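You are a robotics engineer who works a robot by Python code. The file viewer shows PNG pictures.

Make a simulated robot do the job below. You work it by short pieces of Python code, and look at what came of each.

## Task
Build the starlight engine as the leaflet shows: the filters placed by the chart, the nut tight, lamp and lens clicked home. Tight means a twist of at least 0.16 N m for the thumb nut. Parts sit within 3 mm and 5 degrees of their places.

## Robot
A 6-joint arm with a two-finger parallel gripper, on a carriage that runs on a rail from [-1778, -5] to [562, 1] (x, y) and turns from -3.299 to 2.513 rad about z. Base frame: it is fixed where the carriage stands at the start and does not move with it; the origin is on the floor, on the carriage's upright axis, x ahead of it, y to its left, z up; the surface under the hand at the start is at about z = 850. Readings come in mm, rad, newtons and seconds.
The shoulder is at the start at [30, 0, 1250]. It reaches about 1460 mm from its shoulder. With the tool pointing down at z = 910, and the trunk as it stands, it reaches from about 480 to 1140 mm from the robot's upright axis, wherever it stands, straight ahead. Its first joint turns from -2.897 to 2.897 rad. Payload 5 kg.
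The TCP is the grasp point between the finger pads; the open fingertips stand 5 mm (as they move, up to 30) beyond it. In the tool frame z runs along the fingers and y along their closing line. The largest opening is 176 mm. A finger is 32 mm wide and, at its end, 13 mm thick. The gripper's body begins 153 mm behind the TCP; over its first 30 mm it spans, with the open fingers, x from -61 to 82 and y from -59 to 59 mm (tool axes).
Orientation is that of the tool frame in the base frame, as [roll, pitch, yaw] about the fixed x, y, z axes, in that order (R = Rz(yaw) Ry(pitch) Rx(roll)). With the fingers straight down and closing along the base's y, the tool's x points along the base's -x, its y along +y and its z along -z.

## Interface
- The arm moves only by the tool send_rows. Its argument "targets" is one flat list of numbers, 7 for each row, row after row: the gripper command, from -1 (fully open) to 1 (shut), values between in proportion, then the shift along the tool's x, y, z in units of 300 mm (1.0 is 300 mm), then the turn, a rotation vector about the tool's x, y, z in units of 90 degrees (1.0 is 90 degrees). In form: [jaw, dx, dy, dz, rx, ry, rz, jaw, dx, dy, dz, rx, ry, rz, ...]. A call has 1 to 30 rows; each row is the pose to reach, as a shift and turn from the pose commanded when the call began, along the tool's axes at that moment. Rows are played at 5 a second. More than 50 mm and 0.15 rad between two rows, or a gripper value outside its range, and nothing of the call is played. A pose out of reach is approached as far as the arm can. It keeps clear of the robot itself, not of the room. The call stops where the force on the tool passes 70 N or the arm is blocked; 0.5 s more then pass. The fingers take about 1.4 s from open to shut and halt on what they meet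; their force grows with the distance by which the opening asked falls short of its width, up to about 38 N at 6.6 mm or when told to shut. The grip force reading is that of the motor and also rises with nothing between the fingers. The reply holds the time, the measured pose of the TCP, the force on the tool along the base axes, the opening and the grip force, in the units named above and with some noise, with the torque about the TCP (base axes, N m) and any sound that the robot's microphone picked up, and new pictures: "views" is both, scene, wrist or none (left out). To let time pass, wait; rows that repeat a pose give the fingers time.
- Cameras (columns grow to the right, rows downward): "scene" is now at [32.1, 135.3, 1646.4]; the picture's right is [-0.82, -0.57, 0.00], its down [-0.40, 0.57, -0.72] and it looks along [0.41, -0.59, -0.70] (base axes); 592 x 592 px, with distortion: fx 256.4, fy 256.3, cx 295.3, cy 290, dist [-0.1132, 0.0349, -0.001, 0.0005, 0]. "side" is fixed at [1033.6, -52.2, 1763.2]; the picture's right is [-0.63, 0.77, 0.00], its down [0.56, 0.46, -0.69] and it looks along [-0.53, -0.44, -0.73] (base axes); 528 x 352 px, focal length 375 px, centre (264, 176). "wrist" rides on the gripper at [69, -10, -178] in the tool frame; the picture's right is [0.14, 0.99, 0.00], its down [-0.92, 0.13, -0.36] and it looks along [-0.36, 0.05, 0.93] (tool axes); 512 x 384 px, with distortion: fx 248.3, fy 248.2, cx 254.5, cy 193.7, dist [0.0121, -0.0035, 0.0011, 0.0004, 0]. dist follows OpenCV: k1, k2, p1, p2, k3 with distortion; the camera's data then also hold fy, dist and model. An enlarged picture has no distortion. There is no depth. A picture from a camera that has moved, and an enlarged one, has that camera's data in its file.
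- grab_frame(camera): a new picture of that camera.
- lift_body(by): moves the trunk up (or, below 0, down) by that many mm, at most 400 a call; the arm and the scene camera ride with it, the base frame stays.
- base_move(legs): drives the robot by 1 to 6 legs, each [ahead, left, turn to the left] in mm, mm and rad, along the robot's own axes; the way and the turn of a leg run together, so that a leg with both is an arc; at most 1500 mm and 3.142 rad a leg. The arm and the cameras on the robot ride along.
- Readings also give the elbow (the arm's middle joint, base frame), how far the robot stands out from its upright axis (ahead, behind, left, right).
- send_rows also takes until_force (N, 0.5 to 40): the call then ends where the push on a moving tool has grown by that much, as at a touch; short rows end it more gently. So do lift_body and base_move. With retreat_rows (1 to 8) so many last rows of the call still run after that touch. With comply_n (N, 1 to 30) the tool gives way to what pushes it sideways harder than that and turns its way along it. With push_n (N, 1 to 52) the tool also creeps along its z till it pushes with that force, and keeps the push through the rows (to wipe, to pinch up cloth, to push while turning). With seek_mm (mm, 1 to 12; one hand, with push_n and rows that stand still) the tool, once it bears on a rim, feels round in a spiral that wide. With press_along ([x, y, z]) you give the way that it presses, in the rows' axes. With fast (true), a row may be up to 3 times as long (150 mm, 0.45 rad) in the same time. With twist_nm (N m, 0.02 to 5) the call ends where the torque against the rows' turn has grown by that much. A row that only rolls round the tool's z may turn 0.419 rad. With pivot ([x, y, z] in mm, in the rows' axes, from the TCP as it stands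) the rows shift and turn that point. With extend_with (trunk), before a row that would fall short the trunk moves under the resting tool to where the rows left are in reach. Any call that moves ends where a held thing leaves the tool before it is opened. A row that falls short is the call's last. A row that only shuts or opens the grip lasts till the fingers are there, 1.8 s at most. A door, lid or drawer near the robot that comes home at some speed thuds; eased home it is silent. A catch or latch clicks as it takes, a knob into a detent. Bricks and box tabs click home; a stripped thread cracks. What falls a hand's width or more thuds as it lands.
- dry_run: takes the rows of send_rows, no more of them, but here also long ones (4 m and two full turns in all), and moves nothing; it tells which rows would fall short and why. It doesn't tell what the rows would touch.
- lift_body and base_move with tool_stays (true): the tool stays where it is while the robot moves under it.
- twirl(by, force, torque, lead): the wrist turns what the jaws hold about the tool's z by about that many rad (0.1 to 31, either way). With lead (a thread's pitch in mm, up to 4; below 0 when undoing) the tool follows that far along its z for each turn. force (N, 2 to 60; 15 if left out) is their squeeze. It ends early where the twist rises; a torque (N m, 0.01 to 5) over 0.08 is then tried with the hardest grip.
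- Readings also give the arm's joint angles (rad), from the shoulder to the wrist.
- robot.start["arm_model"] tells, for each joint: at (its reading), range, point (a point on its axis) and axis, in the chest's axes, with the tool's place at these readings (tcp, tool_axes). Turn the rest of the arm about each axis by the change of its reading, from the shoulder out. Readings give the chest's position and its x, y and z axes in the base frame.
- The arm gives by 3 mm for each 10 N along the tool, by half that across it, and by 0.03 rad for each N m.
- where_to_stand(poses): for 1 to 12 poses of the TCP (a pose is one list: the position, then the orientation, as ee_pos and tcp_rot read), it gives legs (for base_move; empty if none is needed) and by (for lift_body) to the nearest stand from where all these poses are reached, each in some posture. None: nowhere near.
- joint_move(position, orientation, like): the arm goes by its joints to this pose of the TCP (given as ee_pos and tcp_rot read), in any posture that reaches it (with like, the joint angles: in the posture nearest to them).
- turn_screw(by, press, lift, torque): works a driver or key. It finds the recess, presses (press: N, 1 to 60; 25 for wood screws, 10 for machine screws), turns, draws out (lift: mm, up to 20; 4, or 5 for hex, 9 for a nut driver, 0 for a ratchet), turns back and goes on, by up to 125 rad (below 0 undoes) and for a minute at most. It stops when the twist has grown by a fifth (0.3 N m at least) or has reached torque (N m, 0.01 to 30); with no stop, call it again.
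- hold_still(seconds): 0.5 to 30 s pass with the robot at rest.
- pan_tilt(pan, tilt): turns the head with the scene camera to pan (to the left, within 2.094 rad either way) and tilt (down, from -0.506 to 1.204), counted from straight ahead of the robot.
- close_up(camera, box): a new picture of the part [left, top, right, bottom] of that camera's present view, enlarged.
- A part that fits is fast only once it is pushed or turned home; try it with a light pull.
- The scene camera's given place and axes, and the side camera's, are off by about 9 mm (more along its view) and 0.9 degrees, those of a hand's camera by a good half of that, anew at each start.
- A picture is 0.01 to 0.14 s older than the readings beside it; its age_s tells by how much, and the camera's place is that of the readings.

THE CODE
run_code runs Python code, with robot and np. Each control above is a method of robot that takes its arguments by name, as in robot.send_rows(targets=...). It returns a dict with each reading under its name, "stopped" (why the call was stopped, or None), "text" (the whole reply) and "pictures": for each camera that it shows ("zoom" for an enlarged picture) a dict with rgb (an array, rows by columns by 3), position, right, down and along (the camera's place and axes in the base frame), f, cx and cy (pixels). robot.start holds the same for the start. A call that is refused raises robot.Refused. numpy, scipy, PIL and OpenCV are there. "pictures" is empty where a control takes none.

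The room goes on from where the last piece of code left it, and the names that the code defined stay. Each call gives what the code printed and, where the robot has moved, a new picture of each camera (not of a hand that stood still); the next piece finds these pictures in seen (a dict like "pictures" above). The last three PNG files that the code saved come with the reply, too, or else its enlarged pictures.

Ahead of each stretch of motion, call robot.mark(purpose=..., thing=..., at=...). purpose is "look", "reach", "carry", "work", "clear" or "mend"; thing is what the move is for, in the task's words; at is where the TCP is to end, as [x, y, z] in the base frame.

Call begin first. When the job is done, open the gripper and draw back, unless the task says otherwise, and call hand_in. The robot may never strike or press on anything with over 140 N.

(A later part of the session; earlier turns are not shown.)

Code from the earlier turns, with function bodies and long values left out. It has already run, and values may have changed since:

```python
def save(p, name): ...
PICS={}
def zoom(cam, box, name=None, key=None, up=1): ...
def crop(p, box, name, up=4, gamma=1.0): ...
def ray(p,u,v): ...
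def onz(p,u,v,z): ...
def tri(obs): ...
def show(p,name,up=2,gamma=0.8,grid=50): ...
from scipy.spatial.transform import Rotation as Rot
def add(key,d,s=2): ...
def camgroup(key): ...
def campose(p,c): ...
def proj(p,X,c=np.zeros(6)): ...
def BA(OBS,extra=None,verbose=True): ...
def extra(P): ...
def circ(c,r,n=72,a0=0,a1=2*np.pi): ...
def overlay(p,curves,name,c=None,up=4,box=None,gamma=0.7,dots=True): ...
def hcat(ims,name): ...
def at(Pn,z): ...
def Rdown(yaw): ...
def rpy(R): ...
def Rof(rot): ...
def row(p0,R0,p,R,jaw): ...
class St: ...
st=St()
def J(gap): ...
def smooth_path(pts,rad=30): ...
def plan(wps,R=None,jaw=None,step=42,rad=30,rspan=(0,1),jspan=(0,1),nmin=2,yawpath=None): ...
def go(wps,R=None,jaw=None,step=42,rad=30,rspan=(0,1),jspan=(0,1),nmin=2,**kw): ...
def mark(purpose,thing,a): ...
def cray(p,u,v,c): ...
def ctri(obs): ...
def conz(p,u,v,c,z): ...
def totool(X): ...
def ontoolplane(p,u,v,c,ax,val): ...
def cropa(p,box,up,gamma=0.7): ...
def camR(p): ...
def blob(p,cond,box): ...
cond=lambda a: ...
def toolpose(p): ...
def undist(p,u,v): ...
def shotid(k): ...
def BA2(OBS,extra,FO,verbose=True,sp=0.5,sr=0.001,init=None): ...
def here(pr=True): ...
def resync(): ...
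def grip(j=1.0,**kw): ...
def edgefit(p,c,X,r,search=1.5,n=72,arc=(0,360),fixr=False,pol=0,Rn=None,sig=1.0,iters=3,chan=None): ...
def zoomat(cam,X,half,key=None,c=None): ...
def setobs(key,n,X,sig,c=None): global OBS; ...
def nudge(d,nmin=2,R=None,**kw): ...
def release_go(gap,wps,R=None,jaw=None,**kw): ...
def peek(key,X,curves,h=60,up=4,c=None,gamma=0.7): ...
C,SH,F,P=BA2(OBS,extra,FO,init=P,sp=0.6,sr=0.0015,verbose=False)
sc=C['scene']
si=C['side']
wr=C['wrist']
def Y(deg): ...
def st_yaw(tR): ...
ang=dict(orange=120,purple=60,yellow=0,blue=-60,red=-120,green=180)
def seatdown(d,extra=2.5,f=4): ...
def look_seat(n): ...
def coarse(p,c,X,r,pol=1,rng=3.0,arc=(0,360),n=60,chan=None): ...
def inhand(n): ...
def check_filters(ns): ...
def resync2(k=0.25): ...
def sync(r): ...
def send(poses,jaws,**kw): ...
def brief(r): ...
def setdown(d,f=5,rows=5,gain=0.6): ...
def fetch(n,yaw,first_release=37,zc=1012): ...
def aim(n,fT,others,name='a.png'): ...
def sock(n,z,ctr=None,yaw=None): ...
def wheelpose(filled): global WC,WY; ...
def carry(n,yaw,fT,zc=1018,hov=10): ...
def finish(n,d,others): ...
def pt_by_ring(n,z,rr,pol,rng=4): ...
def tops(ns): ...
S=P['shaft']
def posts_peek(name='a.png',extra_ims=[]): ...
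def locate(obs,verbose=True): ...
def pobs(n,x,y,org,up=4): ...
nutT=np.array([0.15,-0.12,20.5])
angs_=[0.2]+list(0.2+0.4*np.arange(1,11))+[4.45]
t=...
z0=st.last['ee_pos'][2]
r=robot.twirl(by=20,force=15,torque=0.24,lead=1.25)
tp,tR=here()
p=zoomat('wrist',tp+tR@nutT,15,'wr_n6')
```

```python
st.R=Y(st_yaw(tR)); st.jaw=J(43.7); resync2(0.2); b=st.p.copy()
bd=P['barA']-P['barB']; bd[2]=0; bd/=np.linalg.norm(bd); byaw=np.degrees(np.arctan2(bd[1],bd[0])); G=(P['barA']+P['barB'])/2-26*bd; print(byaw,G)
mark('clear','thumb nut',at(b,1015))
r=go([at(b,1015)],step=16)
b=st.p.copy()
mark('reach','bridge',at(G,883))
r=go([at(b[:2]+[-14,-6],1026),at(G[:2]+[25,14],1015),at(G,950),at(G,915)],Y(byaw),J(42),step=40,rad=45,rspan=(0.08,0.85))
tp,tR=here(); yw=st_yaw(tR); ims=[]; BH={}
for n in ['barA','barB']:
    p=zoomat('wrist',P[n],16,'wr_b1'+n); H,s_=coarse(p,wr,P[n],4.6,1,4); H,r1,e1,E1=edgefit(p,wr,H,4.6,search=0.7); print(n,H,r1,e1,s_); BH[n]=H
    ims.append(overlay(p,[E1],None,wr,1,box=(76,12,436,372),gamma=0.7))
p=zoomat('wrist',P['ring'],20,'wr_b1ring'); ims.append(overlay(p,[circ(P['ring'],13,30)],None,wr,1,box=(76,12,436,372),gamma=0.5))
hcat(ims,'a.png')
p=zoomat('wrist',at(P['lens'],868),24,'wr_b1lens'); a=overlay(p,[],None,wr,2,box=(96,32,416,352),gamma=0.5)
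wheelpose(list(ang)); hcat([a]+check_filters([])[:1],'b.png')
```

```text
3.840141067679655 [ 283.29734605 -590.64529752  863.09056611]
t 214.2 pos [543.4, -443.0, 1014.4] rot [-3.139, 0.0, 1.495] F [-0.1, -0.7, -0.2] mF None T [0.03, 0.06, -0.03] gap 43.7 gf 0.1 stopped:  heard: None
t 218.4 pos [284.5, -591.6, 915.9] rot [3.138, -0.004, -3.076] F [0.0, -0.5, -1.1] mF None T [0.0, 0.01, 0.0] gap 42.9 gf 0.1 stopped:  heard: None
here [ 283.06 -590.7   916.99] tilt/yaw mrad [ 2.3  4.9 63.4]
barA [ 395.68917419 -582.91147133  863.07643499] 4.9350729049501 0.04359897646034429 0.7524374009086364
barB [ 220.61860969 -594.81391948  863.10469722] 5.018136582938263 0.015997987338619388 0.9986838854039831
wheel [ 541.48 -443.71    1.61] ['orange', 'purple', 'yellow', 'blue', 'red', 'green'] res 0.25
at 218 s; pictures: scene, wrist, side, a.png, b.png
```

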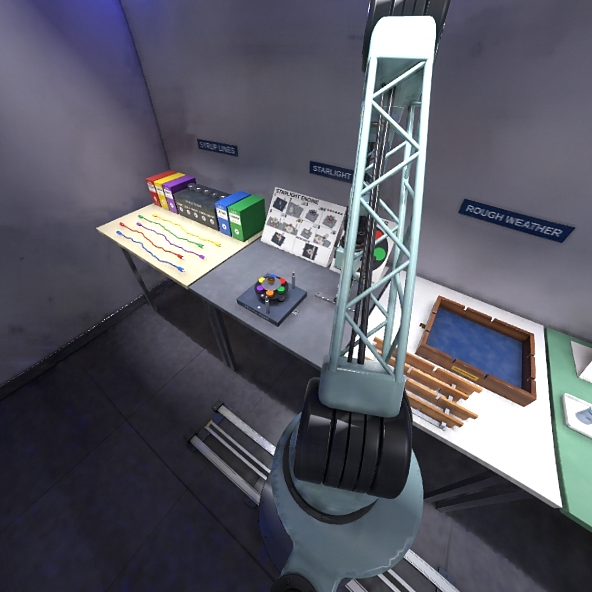

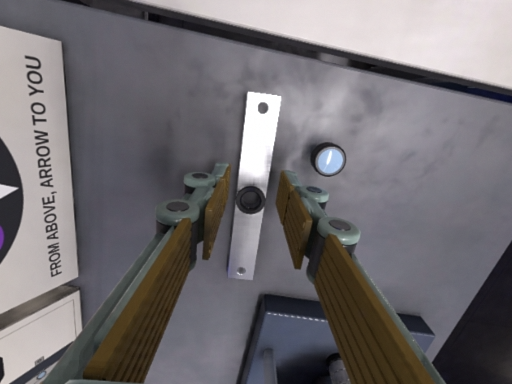

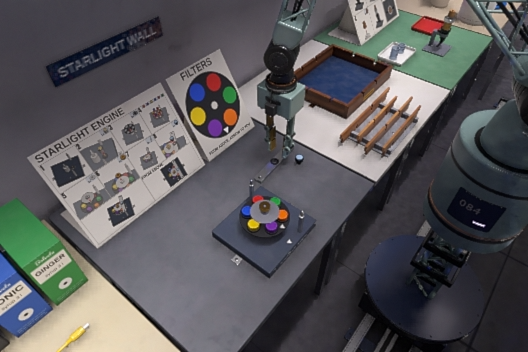

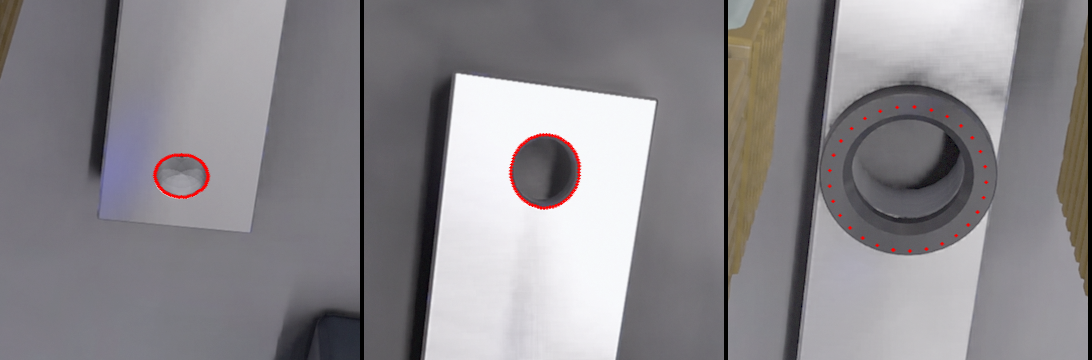

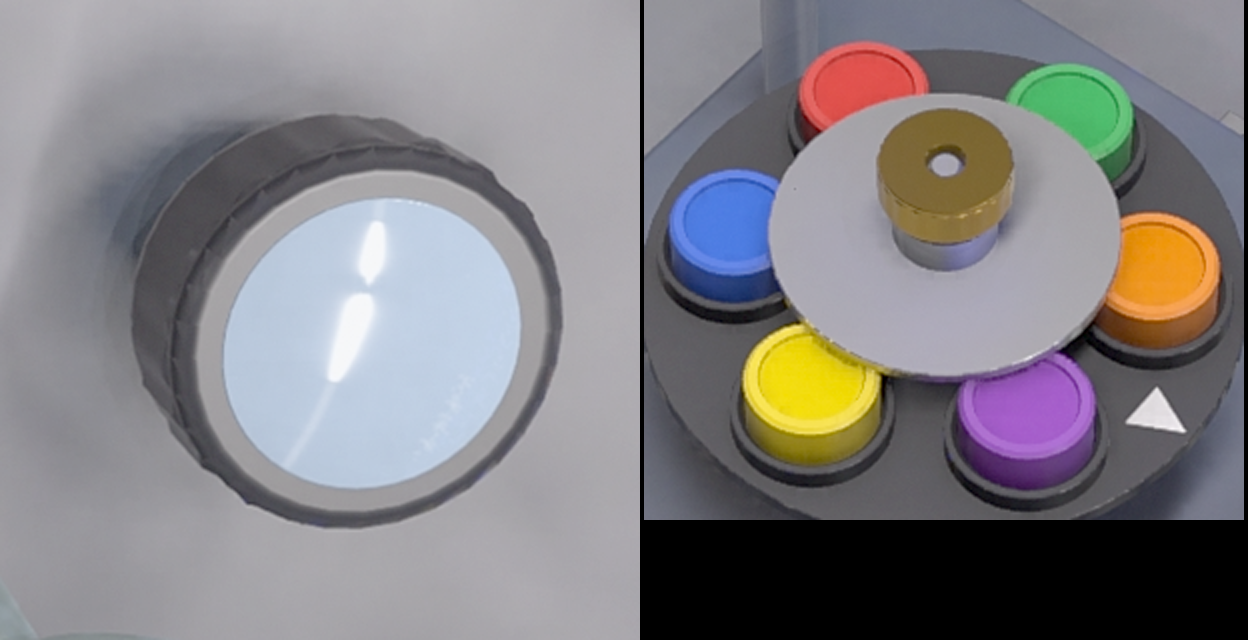

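```python
bd=BH['barA']-BH['barB']; bd[2]=0; bd/=np.linalg.norm(bd); G=(BH['barA']+BH['barB'])/2-27*bd; print(np.degrees(np.arctan2(bd[1],bd[0])),yw,G-tp)
Lz,s_=coarse(PICS['wr_b1lens'],wr,P['lens'],11,-1,3); Lz,r1,e1,E1=edgefit(PICS['wr_b1lens'],wr,Lz,11,search=1.0,chan=[1,0,-1.5]); print('lens',Lz,r1,e1,P['lens'])
r=go([st.p+np.array([G[0]-tp[0],G[1]-tp[1],884-tp[2]])],None,J(38),step=14)
tp,tR=here()
r=grip(1.0)
tp,tR=here(); barT={}
for n in ['barA','barB']:
    p=zoomat('wrist',BH[n],16,'wr_b2'+n); H,s_=coarse(p,wr,BH[n],5,1,3); H,r1,e1,E1=edgefit(p,wr,H,5,search=0.5,pol=1); barT[n]=tR.T@(H-tp); print(n,np.round(barT[n],2),r1,e1,s_)
zoomat('side',at(G,860),30,'si_b2'); hcat([peek('si_b2',at(G,865),[],80,5,si)],'a.png')
```

```text
3.8893587773367435 3.634507834556602 [-1.84774238e+00  9.57263266e-03 -5.39033296e+01]
lens [ 252.31189822 -528.0011914   879.28318211] 10.929626139697321 0.015745042756107497 [ 253.17000288 -528.34249859  879.28318211]
t 219.6 pos [281.4, -593.6, 881.3] rot [3.138, -0.004, -3.076] F [0.0, 0.0, -0.7] mF None T [0.04, 0.0, -0.01] gap 38.7 gf 0.0 stopped:  heard: None
here [ 280.56 -592.08  881.91] tilt/yaw mrad [ 4.   6.5 63.8]
t 220.3 pos [281.3, -593.5, 881.4] rot [3.136, -0.007, -3.077] F [-0.3, -0.1, -0.3] mF [0.06, 0.15, 0.36] T [-0.03, 0.1, -0.01] gap 30.0 gf 37.5 stopped:  heard: None
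here [ 280.41 -591.93  881.95] tilt/yaw mrad [ 4.2  7.3 64.2]
barA [-1.1432e+02 -1.0000e-01  1.8060e+01] 4.864476352700735 0.033558186029974874 0.908756379045578
barB [59.53 -0.11 19.27] 4.984252422355777 0.01688000827686924 0.9999999999295499
si_b2 origin 184 89 up 5
at 220 s; pictures: scene, wrist, side, a.png
```

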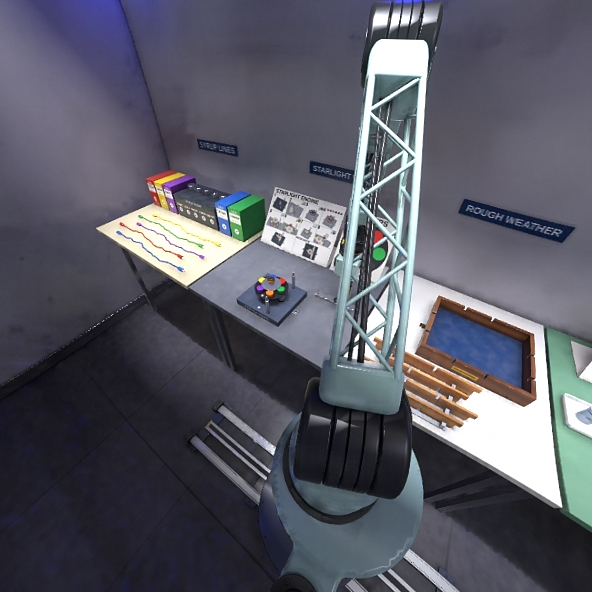

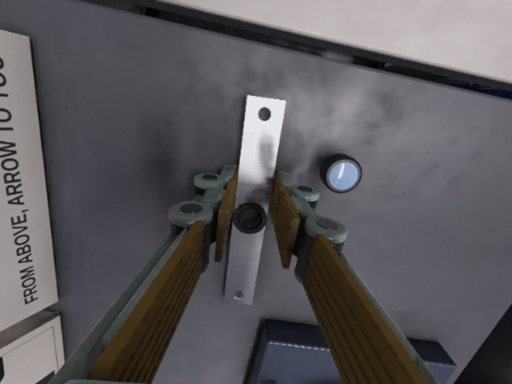

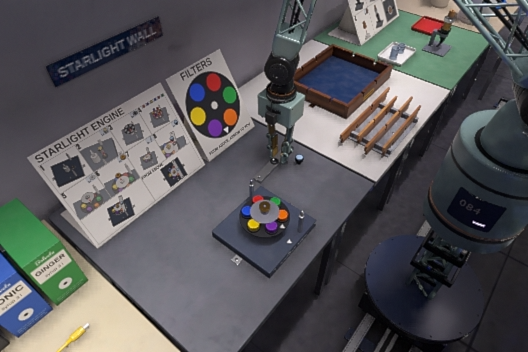

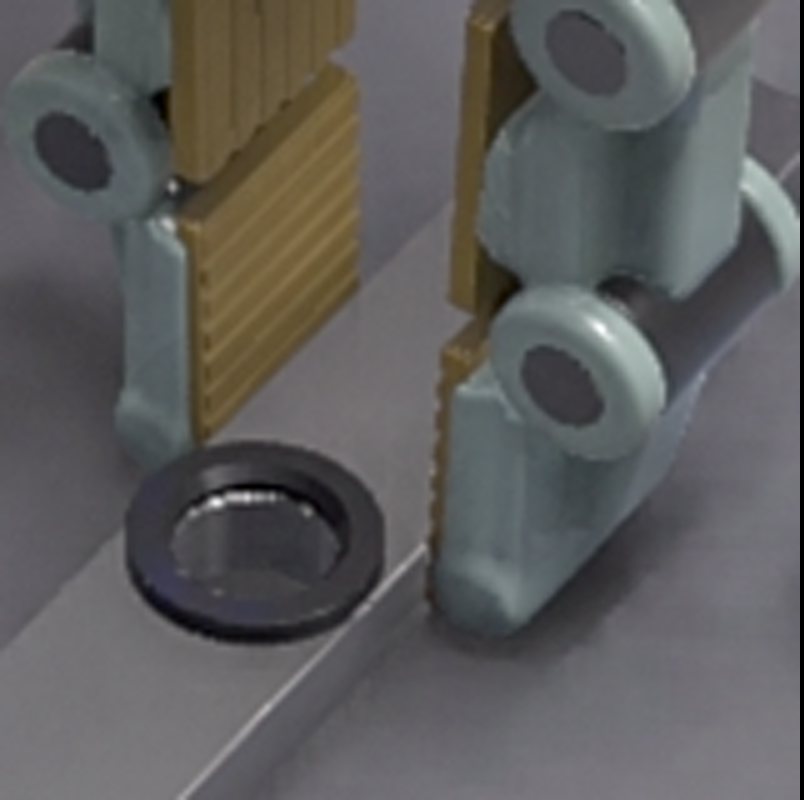

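```python
barT={'barA':np.array([-116.5,0.0,20.4]),'barB':np.array([59.4,0.0,21.6])}
resync2(0.25); b=st.p.copy()
mid=(P['postA']+P['postB'])/2; Tg=at(mid+np.array([-0.1+0.3,28.5,0]),1010)
mark('carry','bridge',at(Tg,982))
r=go([at(b,950),at(b[:2]+[22,18],1032),at(Tg,1036),Tg],Y(-89.84),step=32,rad=36,rspan=(0.18,0.88))
def bar_aim():
    tp,tR=here(); out={}; ims=[]
    for n,m in [('barA','postA'),('barB','postB')]:
        X=tp+tR@barT[n]; p=zoomat('wrist',X,14,'wr_b3'+n); H,s_=coarse(p,wr,X,5,1,4.5); H,r1,e1,E1=edgefit(p,wr,H,5,search=0.5,pol=1); out[n]=H
        print(n,np.round(H,2),'in hand',np.round(tR.T@(H-tp),2),round(r1,2),round(e1,3),round(s_,2),'post',np.round(P[m],2))
        ims.append(overlay(p,[E1,circ(P[m],1.5,12)],None,wr,2,box=(156,72,356,312),gamma=0.7))
    hcat(ims,'a.png'); return out
BHh=bar_aim()
ims=[]
for cam,c in [('side',si),('scene',sc)]:
    for m in ['postA','postB']:
        zoomat(cam,P[m],20,'tmp'+cam+m); ims.append(peek('tmp'+cam+m,P[m]+[0,0,8],[circ(P[m],1.5,8)],55,3,c))
hcat(ims,'b.png')
```

```text
t 224.8 pos [494.7, -413.5, 1010.3] rot [-3.141, -0.004, 1.58] F [0.3, 0.4, -2.6] mF None T [0.05, 0.01, -0.01] gap 30.0 gf 37.8 stopped:  heard: None
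here [ 494.79 -412.56 1009.5 ] tilt/yaw mrad [ 1.0000e-01  3.9000e+00 -1.5625e+03]
barA [ 495.64 -529.23  988.8 ] in hand [-1.1673e+02 -7.0000e-02  2.0400e+01] 4.82 0.085 1.0 post [ 494.56 -530.88  970.43]
barB [ 494.19 -353.14  988.05] in hand [ 5.937e+01 -5.000e-02  2.160e+01] 5.02 0.017 1.0 post [ 494.06 -355.03  970.48]
tmpsidepostA origin 208 109 up 3
tmpsidepostB origin 210 109 up 3
tmpscenepostA origin 241 233 up 3
tmpscenepostB origin 243 230 up 3
at 225 s; pictures: scene, wrist, side, a.png, b.png
```

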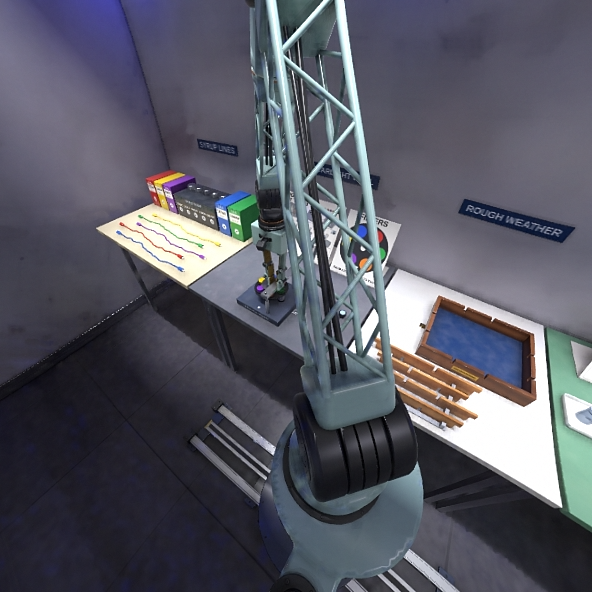

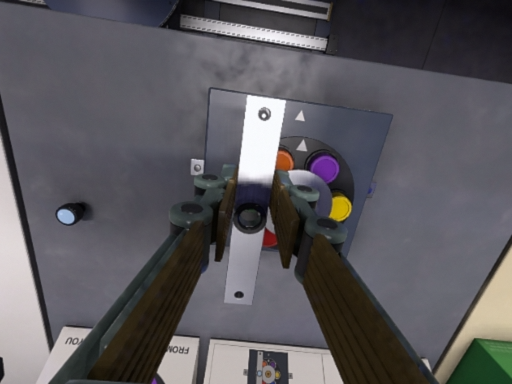

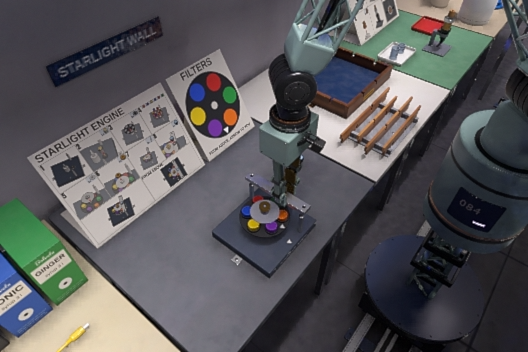

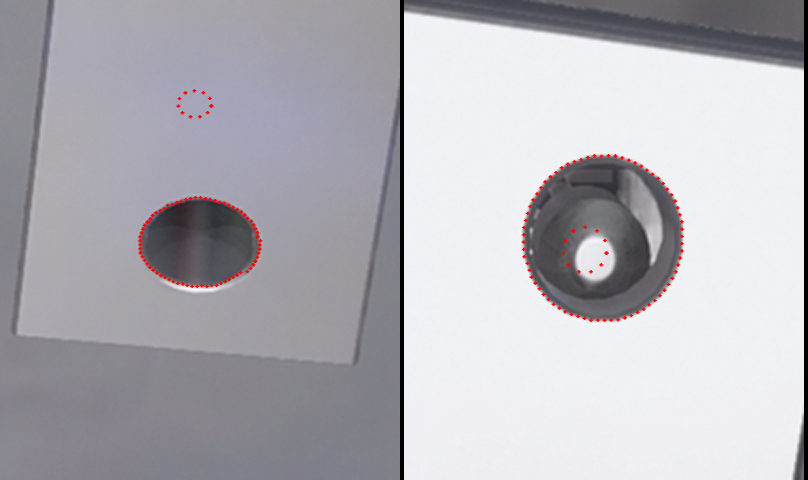

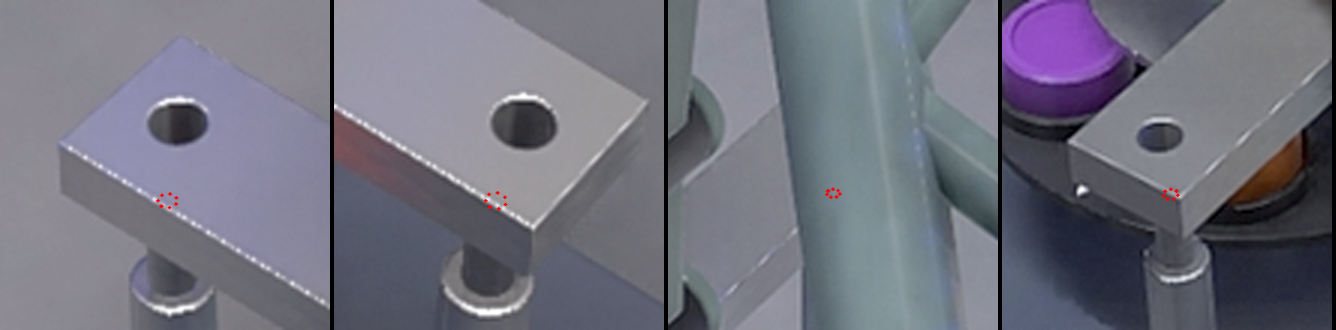

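```python
for m,(u,v),(u2,v2),org in [('postA',(178,121),(172,283),(208,109)),('postB',(190,121),(153,281),(210,109))]:
    p=PICS['tmpside'+m]; print(m,conz(p,org[0]+u/3,org[1]+v/3,si,988.5)-conz(p,org[0]+u2/3,org[1]+v2/3,si,950.8))
r=nudge([0.1,-2.1,-5.0],nmin=2,R=Rot.from_euler('z',-0.0055).as_matrix()@st.R)
BHh=bar_aim()
```

```text
postA [-1.38294621  1.3032221  37.7       ]
postB [-2.02555887  1.71365562 37.7       ]
t 225.6 pos [494.5, -415.8, 1004.5] rot [3.14, 0.003, 1.569] F [-0.6, 0.4, -2.3] mF None T [0.01, -0.02, -0.01] gap 30.0 gf 37.8 stopped:  heard: None
here [ 495.12 -413.86 1005.28] tilt/yaw mrad [ 1.3000e+00 -2.7000e+00 -1.5718e+03]
barA [ 494.99 -530.63  984.99] in hand [-1.1675e+02 -7.0000e-02  2.0400e+01] 4.84 0.092 1.0 post [ 494.56 -530.88  970.43]
barB [ 495.19 -354.52  983.63] in hand [ 5.937e+01 -5.000e-02  2.160e+01] 5.02 0.017 1.0 post [ 494.06 -355.03  970.48]
at 226 s; pictures: scene, wrist, side, a.png
```

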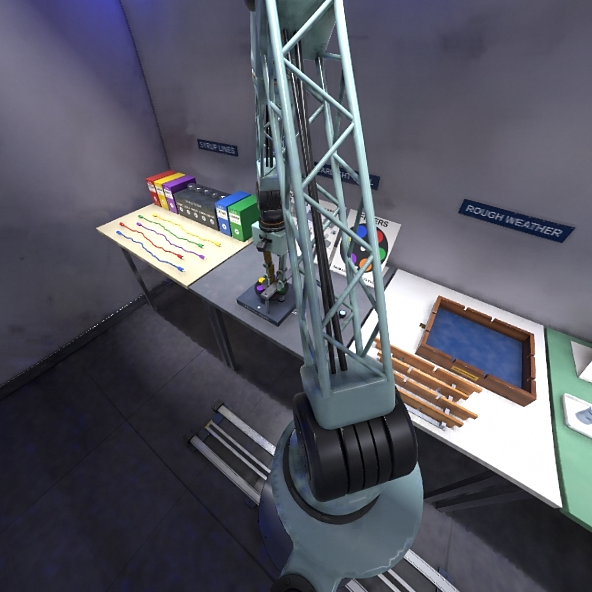

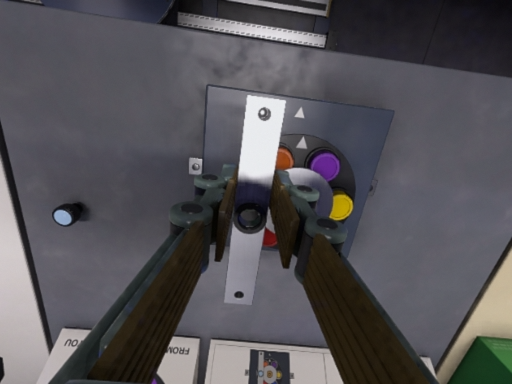

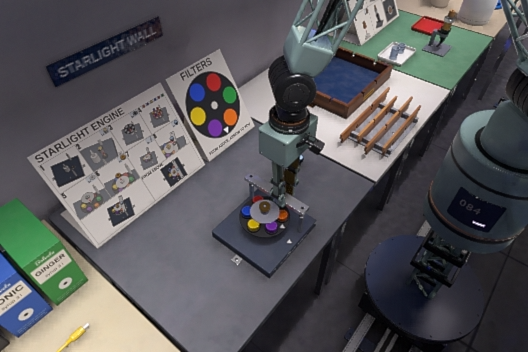

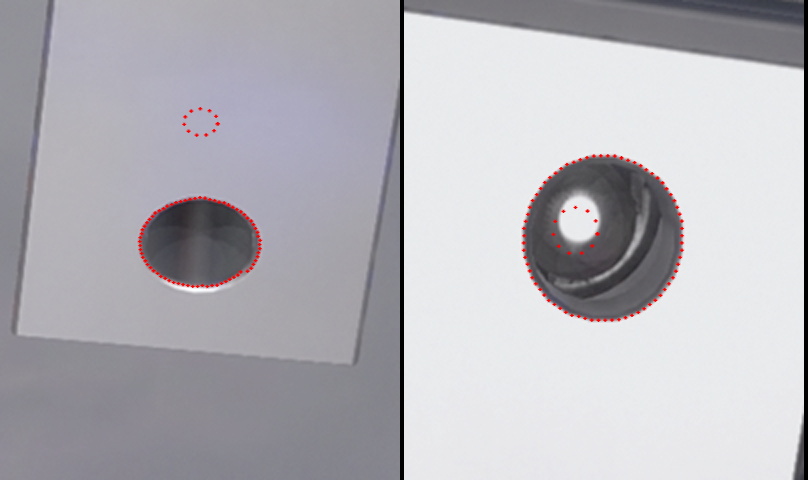

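```python
b=st.p.copy()
r=send([(b+[-0.35,0.05,-dz],st.R) for dz in [2,5,8,11,13,13,13,13,13]],[1.0]*9,push_n=5)
tp,tR=here()
BHh=bar_aim()
ims=[]
for cam,c in [('side',si),('scene',sc)]:
    for m in ['postA','postB']:
        zoomat(cam,P[m],20,'tmp'+cam+m); ims.append(peek('tmp'+cam+m,P[m]+[0,0,-10],[circ(at(P[m],962),5,16)],55,3,c))
hcat(ims,'b.png')
```

```text
t 227.5 pos [495.5, -415.2, 982.7] rot [3.137, -0.002, 1.57] F [-1.2, 1.4, 4.9] mF [-0.76, 0.17, 1.03] T [0.69, 0.18, 0.15] gap 30.0 gf 37.6 stopped:  heard: None
here [ 494.4  -413.88  983.44] tilt/yaw mrad [ 5.4000e+00  1.2000e+00 -1.5725e+03]
here [ 494.4  -413.88  983.44] tilt/yaw mrad [ 5.4000e+00  1.2000e+00 -1.5725e+03]
barA [ 494.29 -530.51  962.55] in hand [-1.1672e+02  3.0000e-02  2.0400e+01] 5.0 0.038 0.73 post [ 494.56 -530.88  970.43]
barB [ 494.5  -354.45  962.09] in hand [59.33 -0.06 21.6 ] 5.03 0.018 1.0 post [ 494.06 -355.03  970.48]
tmpsidepostA origin 209 135 up 3
tmpsidepostB origin 207 134 up 3
tmpscenepostA origin 240 253 up 3
tmpscenepostB origin 245 250 up 3
at 228 s; pictures: scene, wrist, side, a.png, b.png
```

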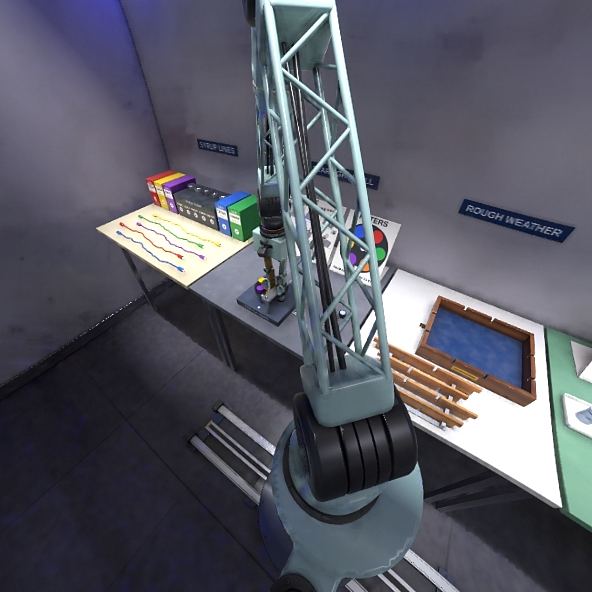

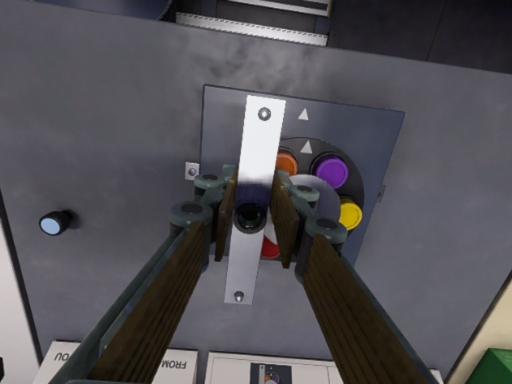

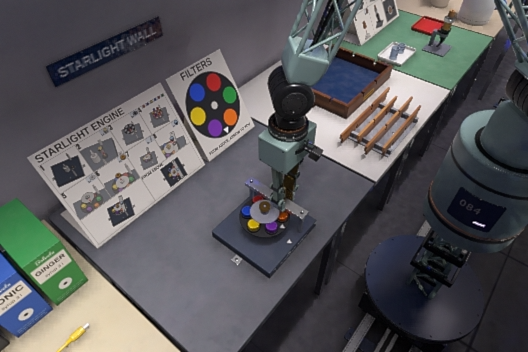

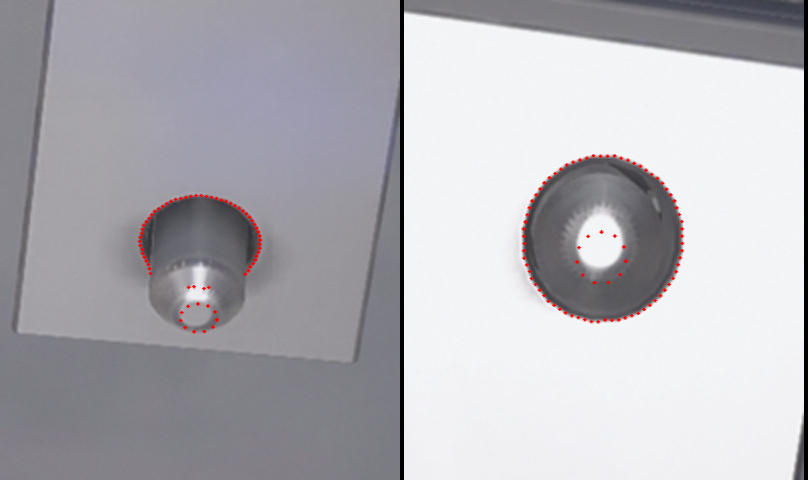

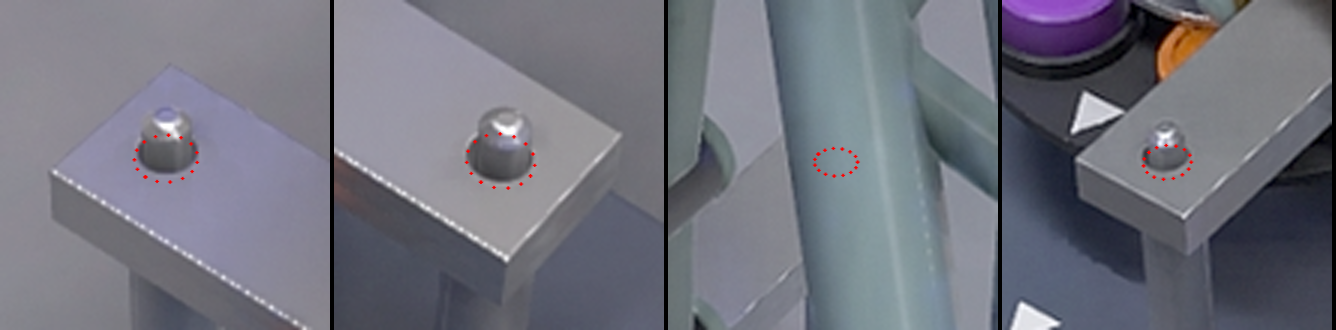

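```python
X=np.array([252.7,-528.2,879.3]); resync2(0); st.p[2]-=1.5; b=st.p.copy()
mark('clear','bridge',at(b,1012))
release_go(36,[at(b,1012)],step=20)
resync2(); b=st.p.copy()
mark('reach','lens',at(X,895))
r=go([at(b[:2]+[-14,-6],1024),at(X[:2]+[25,12],1012),at(X,950),at(X,895.5)],Y(-45),J(44),step=38,rad=45,rspan=(0.08,0.75))
tp,tR=here()
p=zoomat('wrist',X,24,'wr_le1'); Lz,s_=coarse(p,wr,X,11,1,4,chan=[0,0,-2]); Lz,r1,e1,E1=edgefit(p,wr,Lz,11,search=0.6,chan=[0,0,-1]); T=tR.T@(Lz-tp); print('lens',Lz,r1,e1,T)
if abs(T[0])<4 and abs(T[1])<4 and 13.2<T[2]<19.5:
    r=grip(1.0)
    tp,tR=here()
    p=zoomat('wrist',X,22,'wr_le2'); Lz,s_=coarse(p,wr,Lz,11,1,4,chan=[0,0,-2]); Lz,r1,e1,E1=edgefit(p,wr,Lz,11,search=0.6,chan=[0,0,-1]); lensT=tR.T@(Lz-tp); print('lens',Lz,r1,e1,lensT)
a=overlay(p,[E1],None,wr,1,box=(56,0,456,384),gamma=0.6)
zoomat('side',at(X,868),20,'si_le'); hcat([a,peek('si_le',at(X,868),[],48,4,si)],'a.png')
RC=np.array([494.3,-442.95,966.6])
p=zoomat('side',RC,30,'si_ring'); W,s_=coarse(p,si,RC,14.5,1,3); W,r2,e2,E2=edgefit(p,si,W,14.5,search=0.7,pol=1,arc=(130,290),fixr=True); print('ring',W,r2,e2)
hcat([overlay(p,[E2,circ(RC,10.5,24)],None,si,2,box=(0,0,528,352),gamma=0.6)],'b.png')
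```

```text
t 229.1 pos [495.4, -417.1, 1012.4] rot [3.139, 0.0, 1.571] F [0.1, -0.2, -0.7] mF None T [0.04, 0.06, 0.01] gap 36.4 gf 0.1 stopped:  heard: None
t 232.0 pos [254.5, -529.4, 895.5] rot [-3.138, -0.004, 2.353] F [0.9, -0.1, 0.1] mF None T [0.05, -0.03, -0.03] gap 44.1 gf 0.0 stopped:  heard: None
here [ 255.1  -527.48  896.38] tilt/yaw mrad [ 4.000e-01  1.700e+00 -7.861e+02]
lens [ 254.0151872  -527.91995221  879.3       ] 10.954001711909877 0.016966978217015424 [ 0.43095752 -1.0729375  17.08008372]
t 232.8 pos [254.6, -529.2, 895.7] rot [-3.141, -0.002, 2.356] F [-0.2, 0.5, 0.0] mF [-0.11, 0.23, 0.45] T [-0.02, -0.06, -0.03] gap 28.8 gf 37.6 stopped:  heard: None
here [ 255.11 -527.33  896.59] tilt/yaw mrad [   0.     1.6 -785.9]
lens [ 254.83247013 -527.11797865  879.3       ] 10.954838663275329 0.015060031942884456 [ 0.32009573 -0.0376778  17.29244044]
si_le origin 215 127 up 4
ring [ 496.53560453 -441.22276829  966.6       ] 14.5 0.16373753756014928
at 233 s; pictures: scene, wrist, side, a.png, b.png
```

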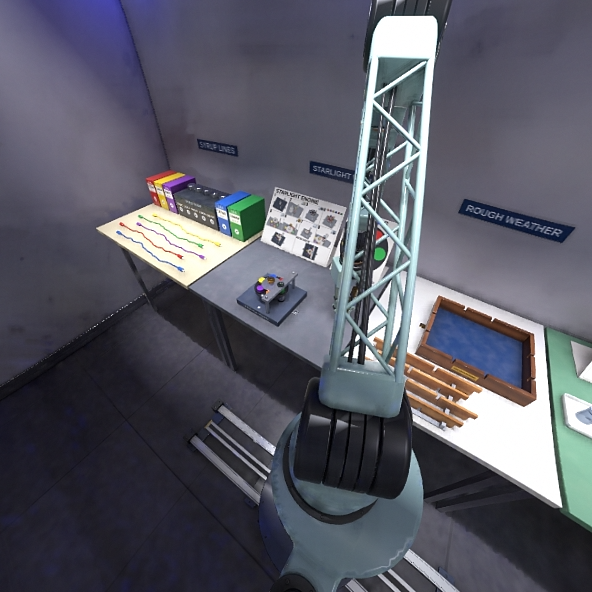

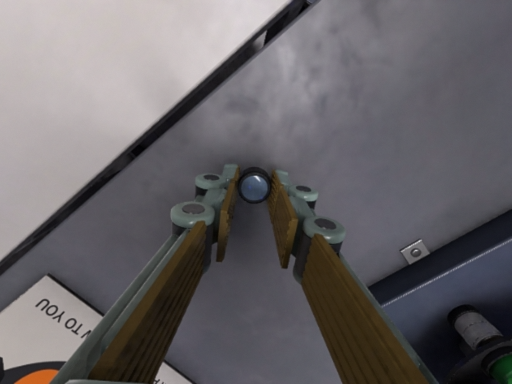

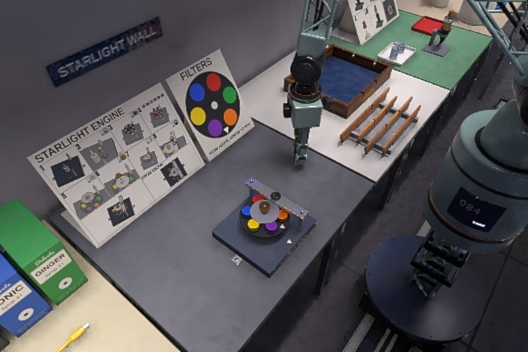

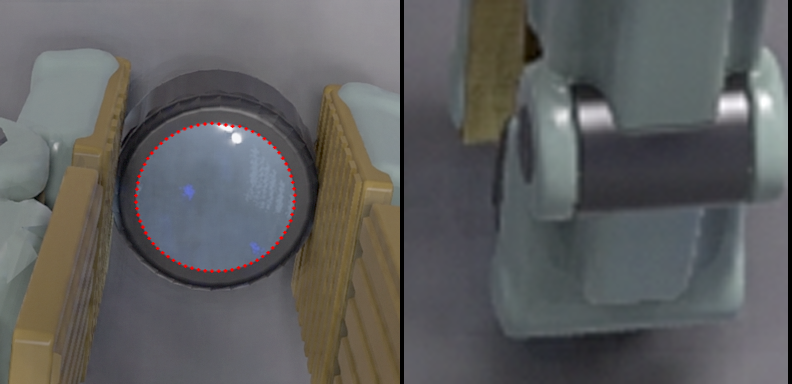

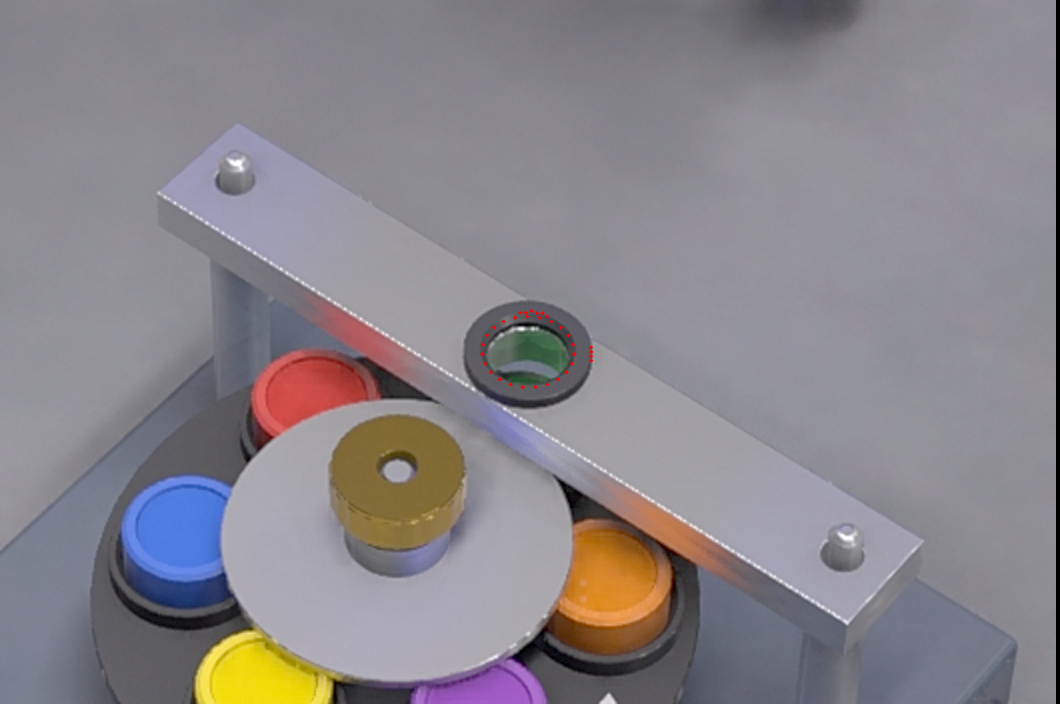

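```python
resync2(0.25); b=st.p.copy()
Tg=at(RC+[0.6,0.2,0],1020)
mark('carry','lens',at(Tg,1000))
r=go([at(b,955),at(b[:2]+[30,11],1040),at(Tg,1043),Tg],Y(0),step=36,rad=36,rspan=(0.12,0.85))
def lens_aim():
    tp,tR=here(); yw=st_yaw(tR)
    p=zoomat('wrist',tp+tR@np.array([0,0,32]),22,'wr_le3')
    Lz,r1,e1,E1=edgefit(p,wr,tp+tR@lensT,11,search=0.8,chan=[0,0,-1]); Lb=Lz+tR@np.array([0,0,28]); print('lens',np.round(Lz,2),round(r1,2),'stem end',np.round(Lb,2))
    W,s_=coarse(p,wr,at(RC,963.3),14.5,1,3,(135,225),n=120); W,r2,e2,E2=edgefit(p,wr,W,14.5,search=0.5,pol=1,arc=(135,225),fixr=True,n=120); print('ring foot',np.round(W,2),round(e2,3),s_)
    posts_peek('a.png',[overlay(p,[E1,E2],None,wr,1,box=(56,0,456,384),gamma=0.6)])
    return Lb,W
Lb,W=lens_aim()
```

```text
t 235.8 pos [494.0, -443.0, 1018.6] rot [3.141, -0.001, -3.139] F [1.4, -0.3, -1.3] mF None T [0.02, -0.01, -0.01] gap 28.8 gf 38.0 stopped:  heard: None
here [ 494.21 -443.52 1018.35] tilt/yaw mrad [-0.7  2.1  2.4]
lens [ 493.87 -443.54 1001.06] 10.9 stem end [ 493.81 -443.56  973.06]
ring foot [ 495.22 -443.53  963.3 ] 0.048 0.999581302352997
wr_pp_postA origin 188 144 up 4
wr_pp_postB origin 211 147 up 4
at 236 s; pictures: scene, wrist, side, a.png
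```

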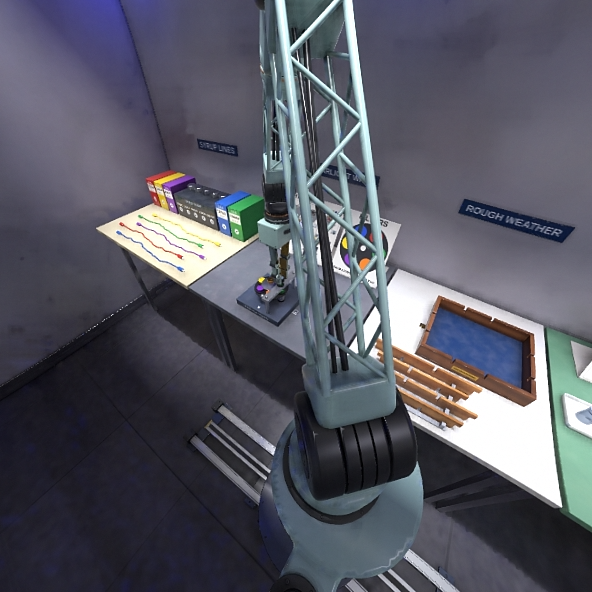

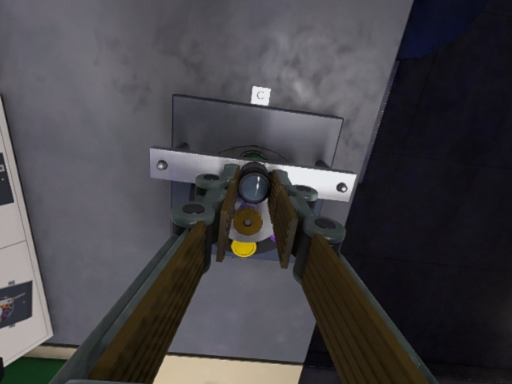

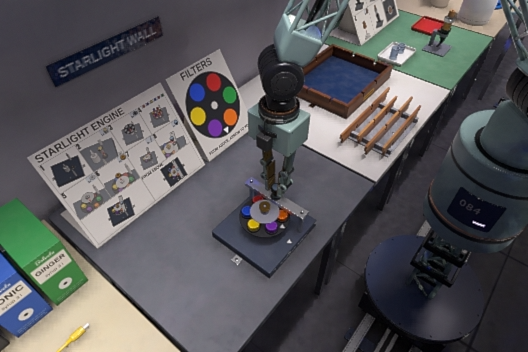

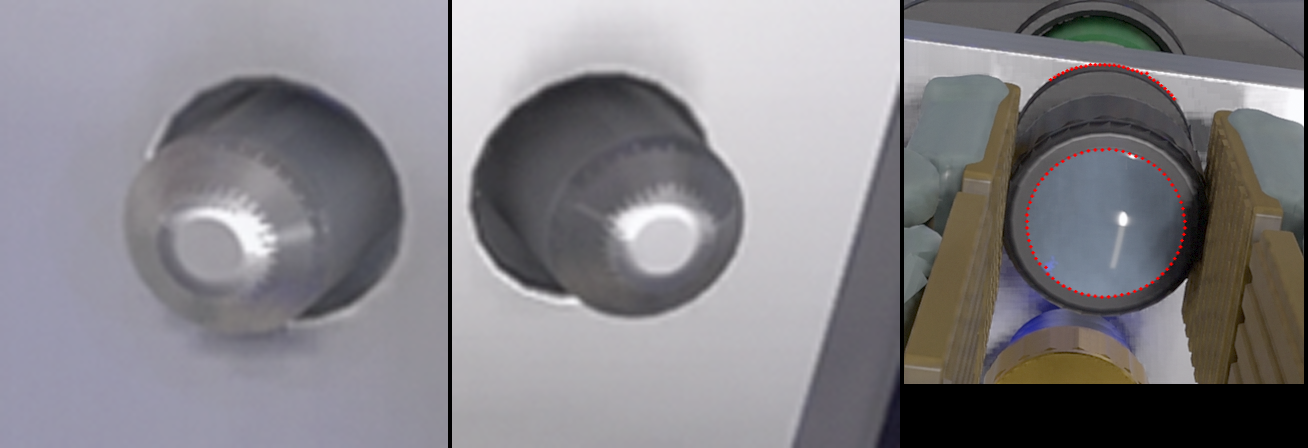

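```python
tf=locate([pobs('postA',207,251,(188,144)),pobs('postB',212,243,(211,147))])
m=tf((P['postA']+P['postB'])/2); print(m,W,Lb)
d=0.5*(m+W)-Lb; print(d)
mark('work','lens',at(RC,1000))
b=st.p.copy(); s=np.array([0.8*d[0],0.8*d[1],0])
r=send([(b+s+[0,0,-dz],st.R) for dz in [2,5,8,10,10,10,10]],[1.0]*7,push_n=5)
tp,tR=here()
p=zoomat('wrist',tp+tR@np.array([0,0,32]),22,'wr_le4')
Lz,r1,e1,E1=edgefit(p,wr,tp+tR@lensT,11,search=0.8,chan=[0,0,-1]); print(tR.T@(Lz-tp),r1,'lens top z',Lz[2])
zoomat('side',RC,20,'si_le'); zoomat('scene',RC,20,'sc_le')
hcat([overlay(p,[E1],None,wr,1,box=(56,0,456,384),gamma=0.6),peek('si_le',RC+[0,0,6],[],48,4,si,0.5),peek('sc_le',RC+[0,0,6],[],48,4,sc,0.5)],'a.png')
```

```text
base shift [ 0.82 -0.5   0.27] [-0.3  0.   0.8] res [ 0.1 -0.2  0.   0.1]
[ 495.13002913 -443.4957738   970.73109464] [ 495.21796954 -443.53087907  963.3       ] [ 493.8099969  -443.5605588   973.05692954]
[ 1.36400243  0.04723237 -6.04138222]
t 237.4 pos [496.1, -443.6, 1003.4] rot [3.141, -0.001, -3.141] F [-0.2, 1.3, 4.6] mF [0.49, 0.98, 4.46] T [0.04, -0.02, -0.01] gap 28.8 gf 37.2 stopped:  heard: None
here [ 495.6  -443.   1004.85] tilt/yaw mrad [-0.2  2.2  1.2]
[ 3.03989699e-01 -7.16053304e-03  1.72924004e+01] 10.897464560559206 lens top z 987.554560908477
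si_le origin 216 119 up 4
sc_le origin 249 241 up 4
at 237 s; pictures: scene, wrist, side, a.png
```

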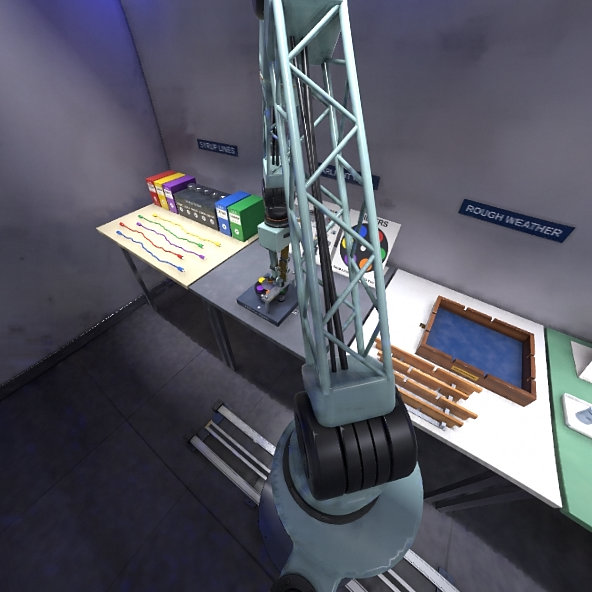

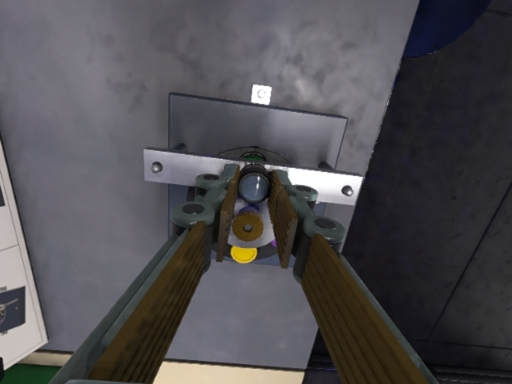

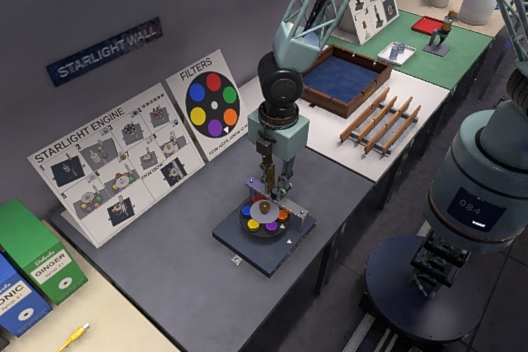

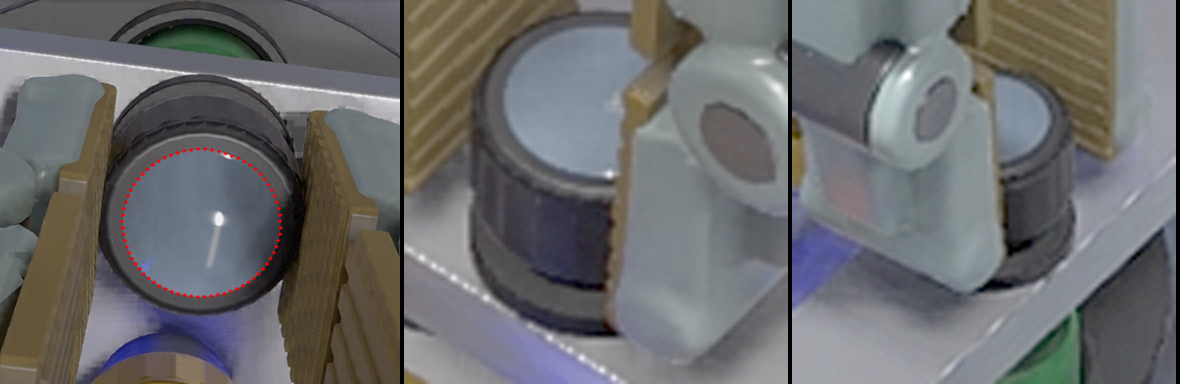

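```python
r=send([(st.p+[0,0.1,0],st.R)]*7,[1.0]*7,push_n=22)
tp,tR=here()
p=zoomat('wrist',tp+tR@np.array([0,0,32]),22,'wr_le4')
Lz,r1,e1,E1=edgefit(p,wr,tp+tR@lensT,11,search=0.8,chan=[0,0,-1]); print(tR.T@(Lz-tp),r1,'lens top z',Lz[2])
zoomat('side',RC,20,'si_le'); zoomat('scene',RC,20,'sc_le')
hcat([overlay(p,[E1],None,wr,1,box=(56,0,456,384),gamma=0.6),peek('si_le',RC+[0,0,6],[],48,4,si,0.5),peek('sc_le',RC+[0,0,6],[],48,4,sc,0.5)],'a.png')
```

```text
t 239.0 pos [495.6, -443.9, 997.5] rot [3.141, -0.001, -3.141] F [-1.1, 1.1, 22.5] mF [-0.85, 0.69, 15.02] T [0.05, 0.0, -0.03] gap 28.8 gf 38.3 stopped:  heard: snap
here [ 495.97 -443.6   999.38] tilt/yaw mrad [-1.8  0.1  1.2]
[ 3.12004740e-01 -9.00518518e-04  1.72923721e+01] 10.902432056034568 lens top z 982.0829155333488
si_le origin 216 119 up 4
sc_le origin 249 241 up 4
at 239 s; pictures: scene, wrist, side, a.png
```

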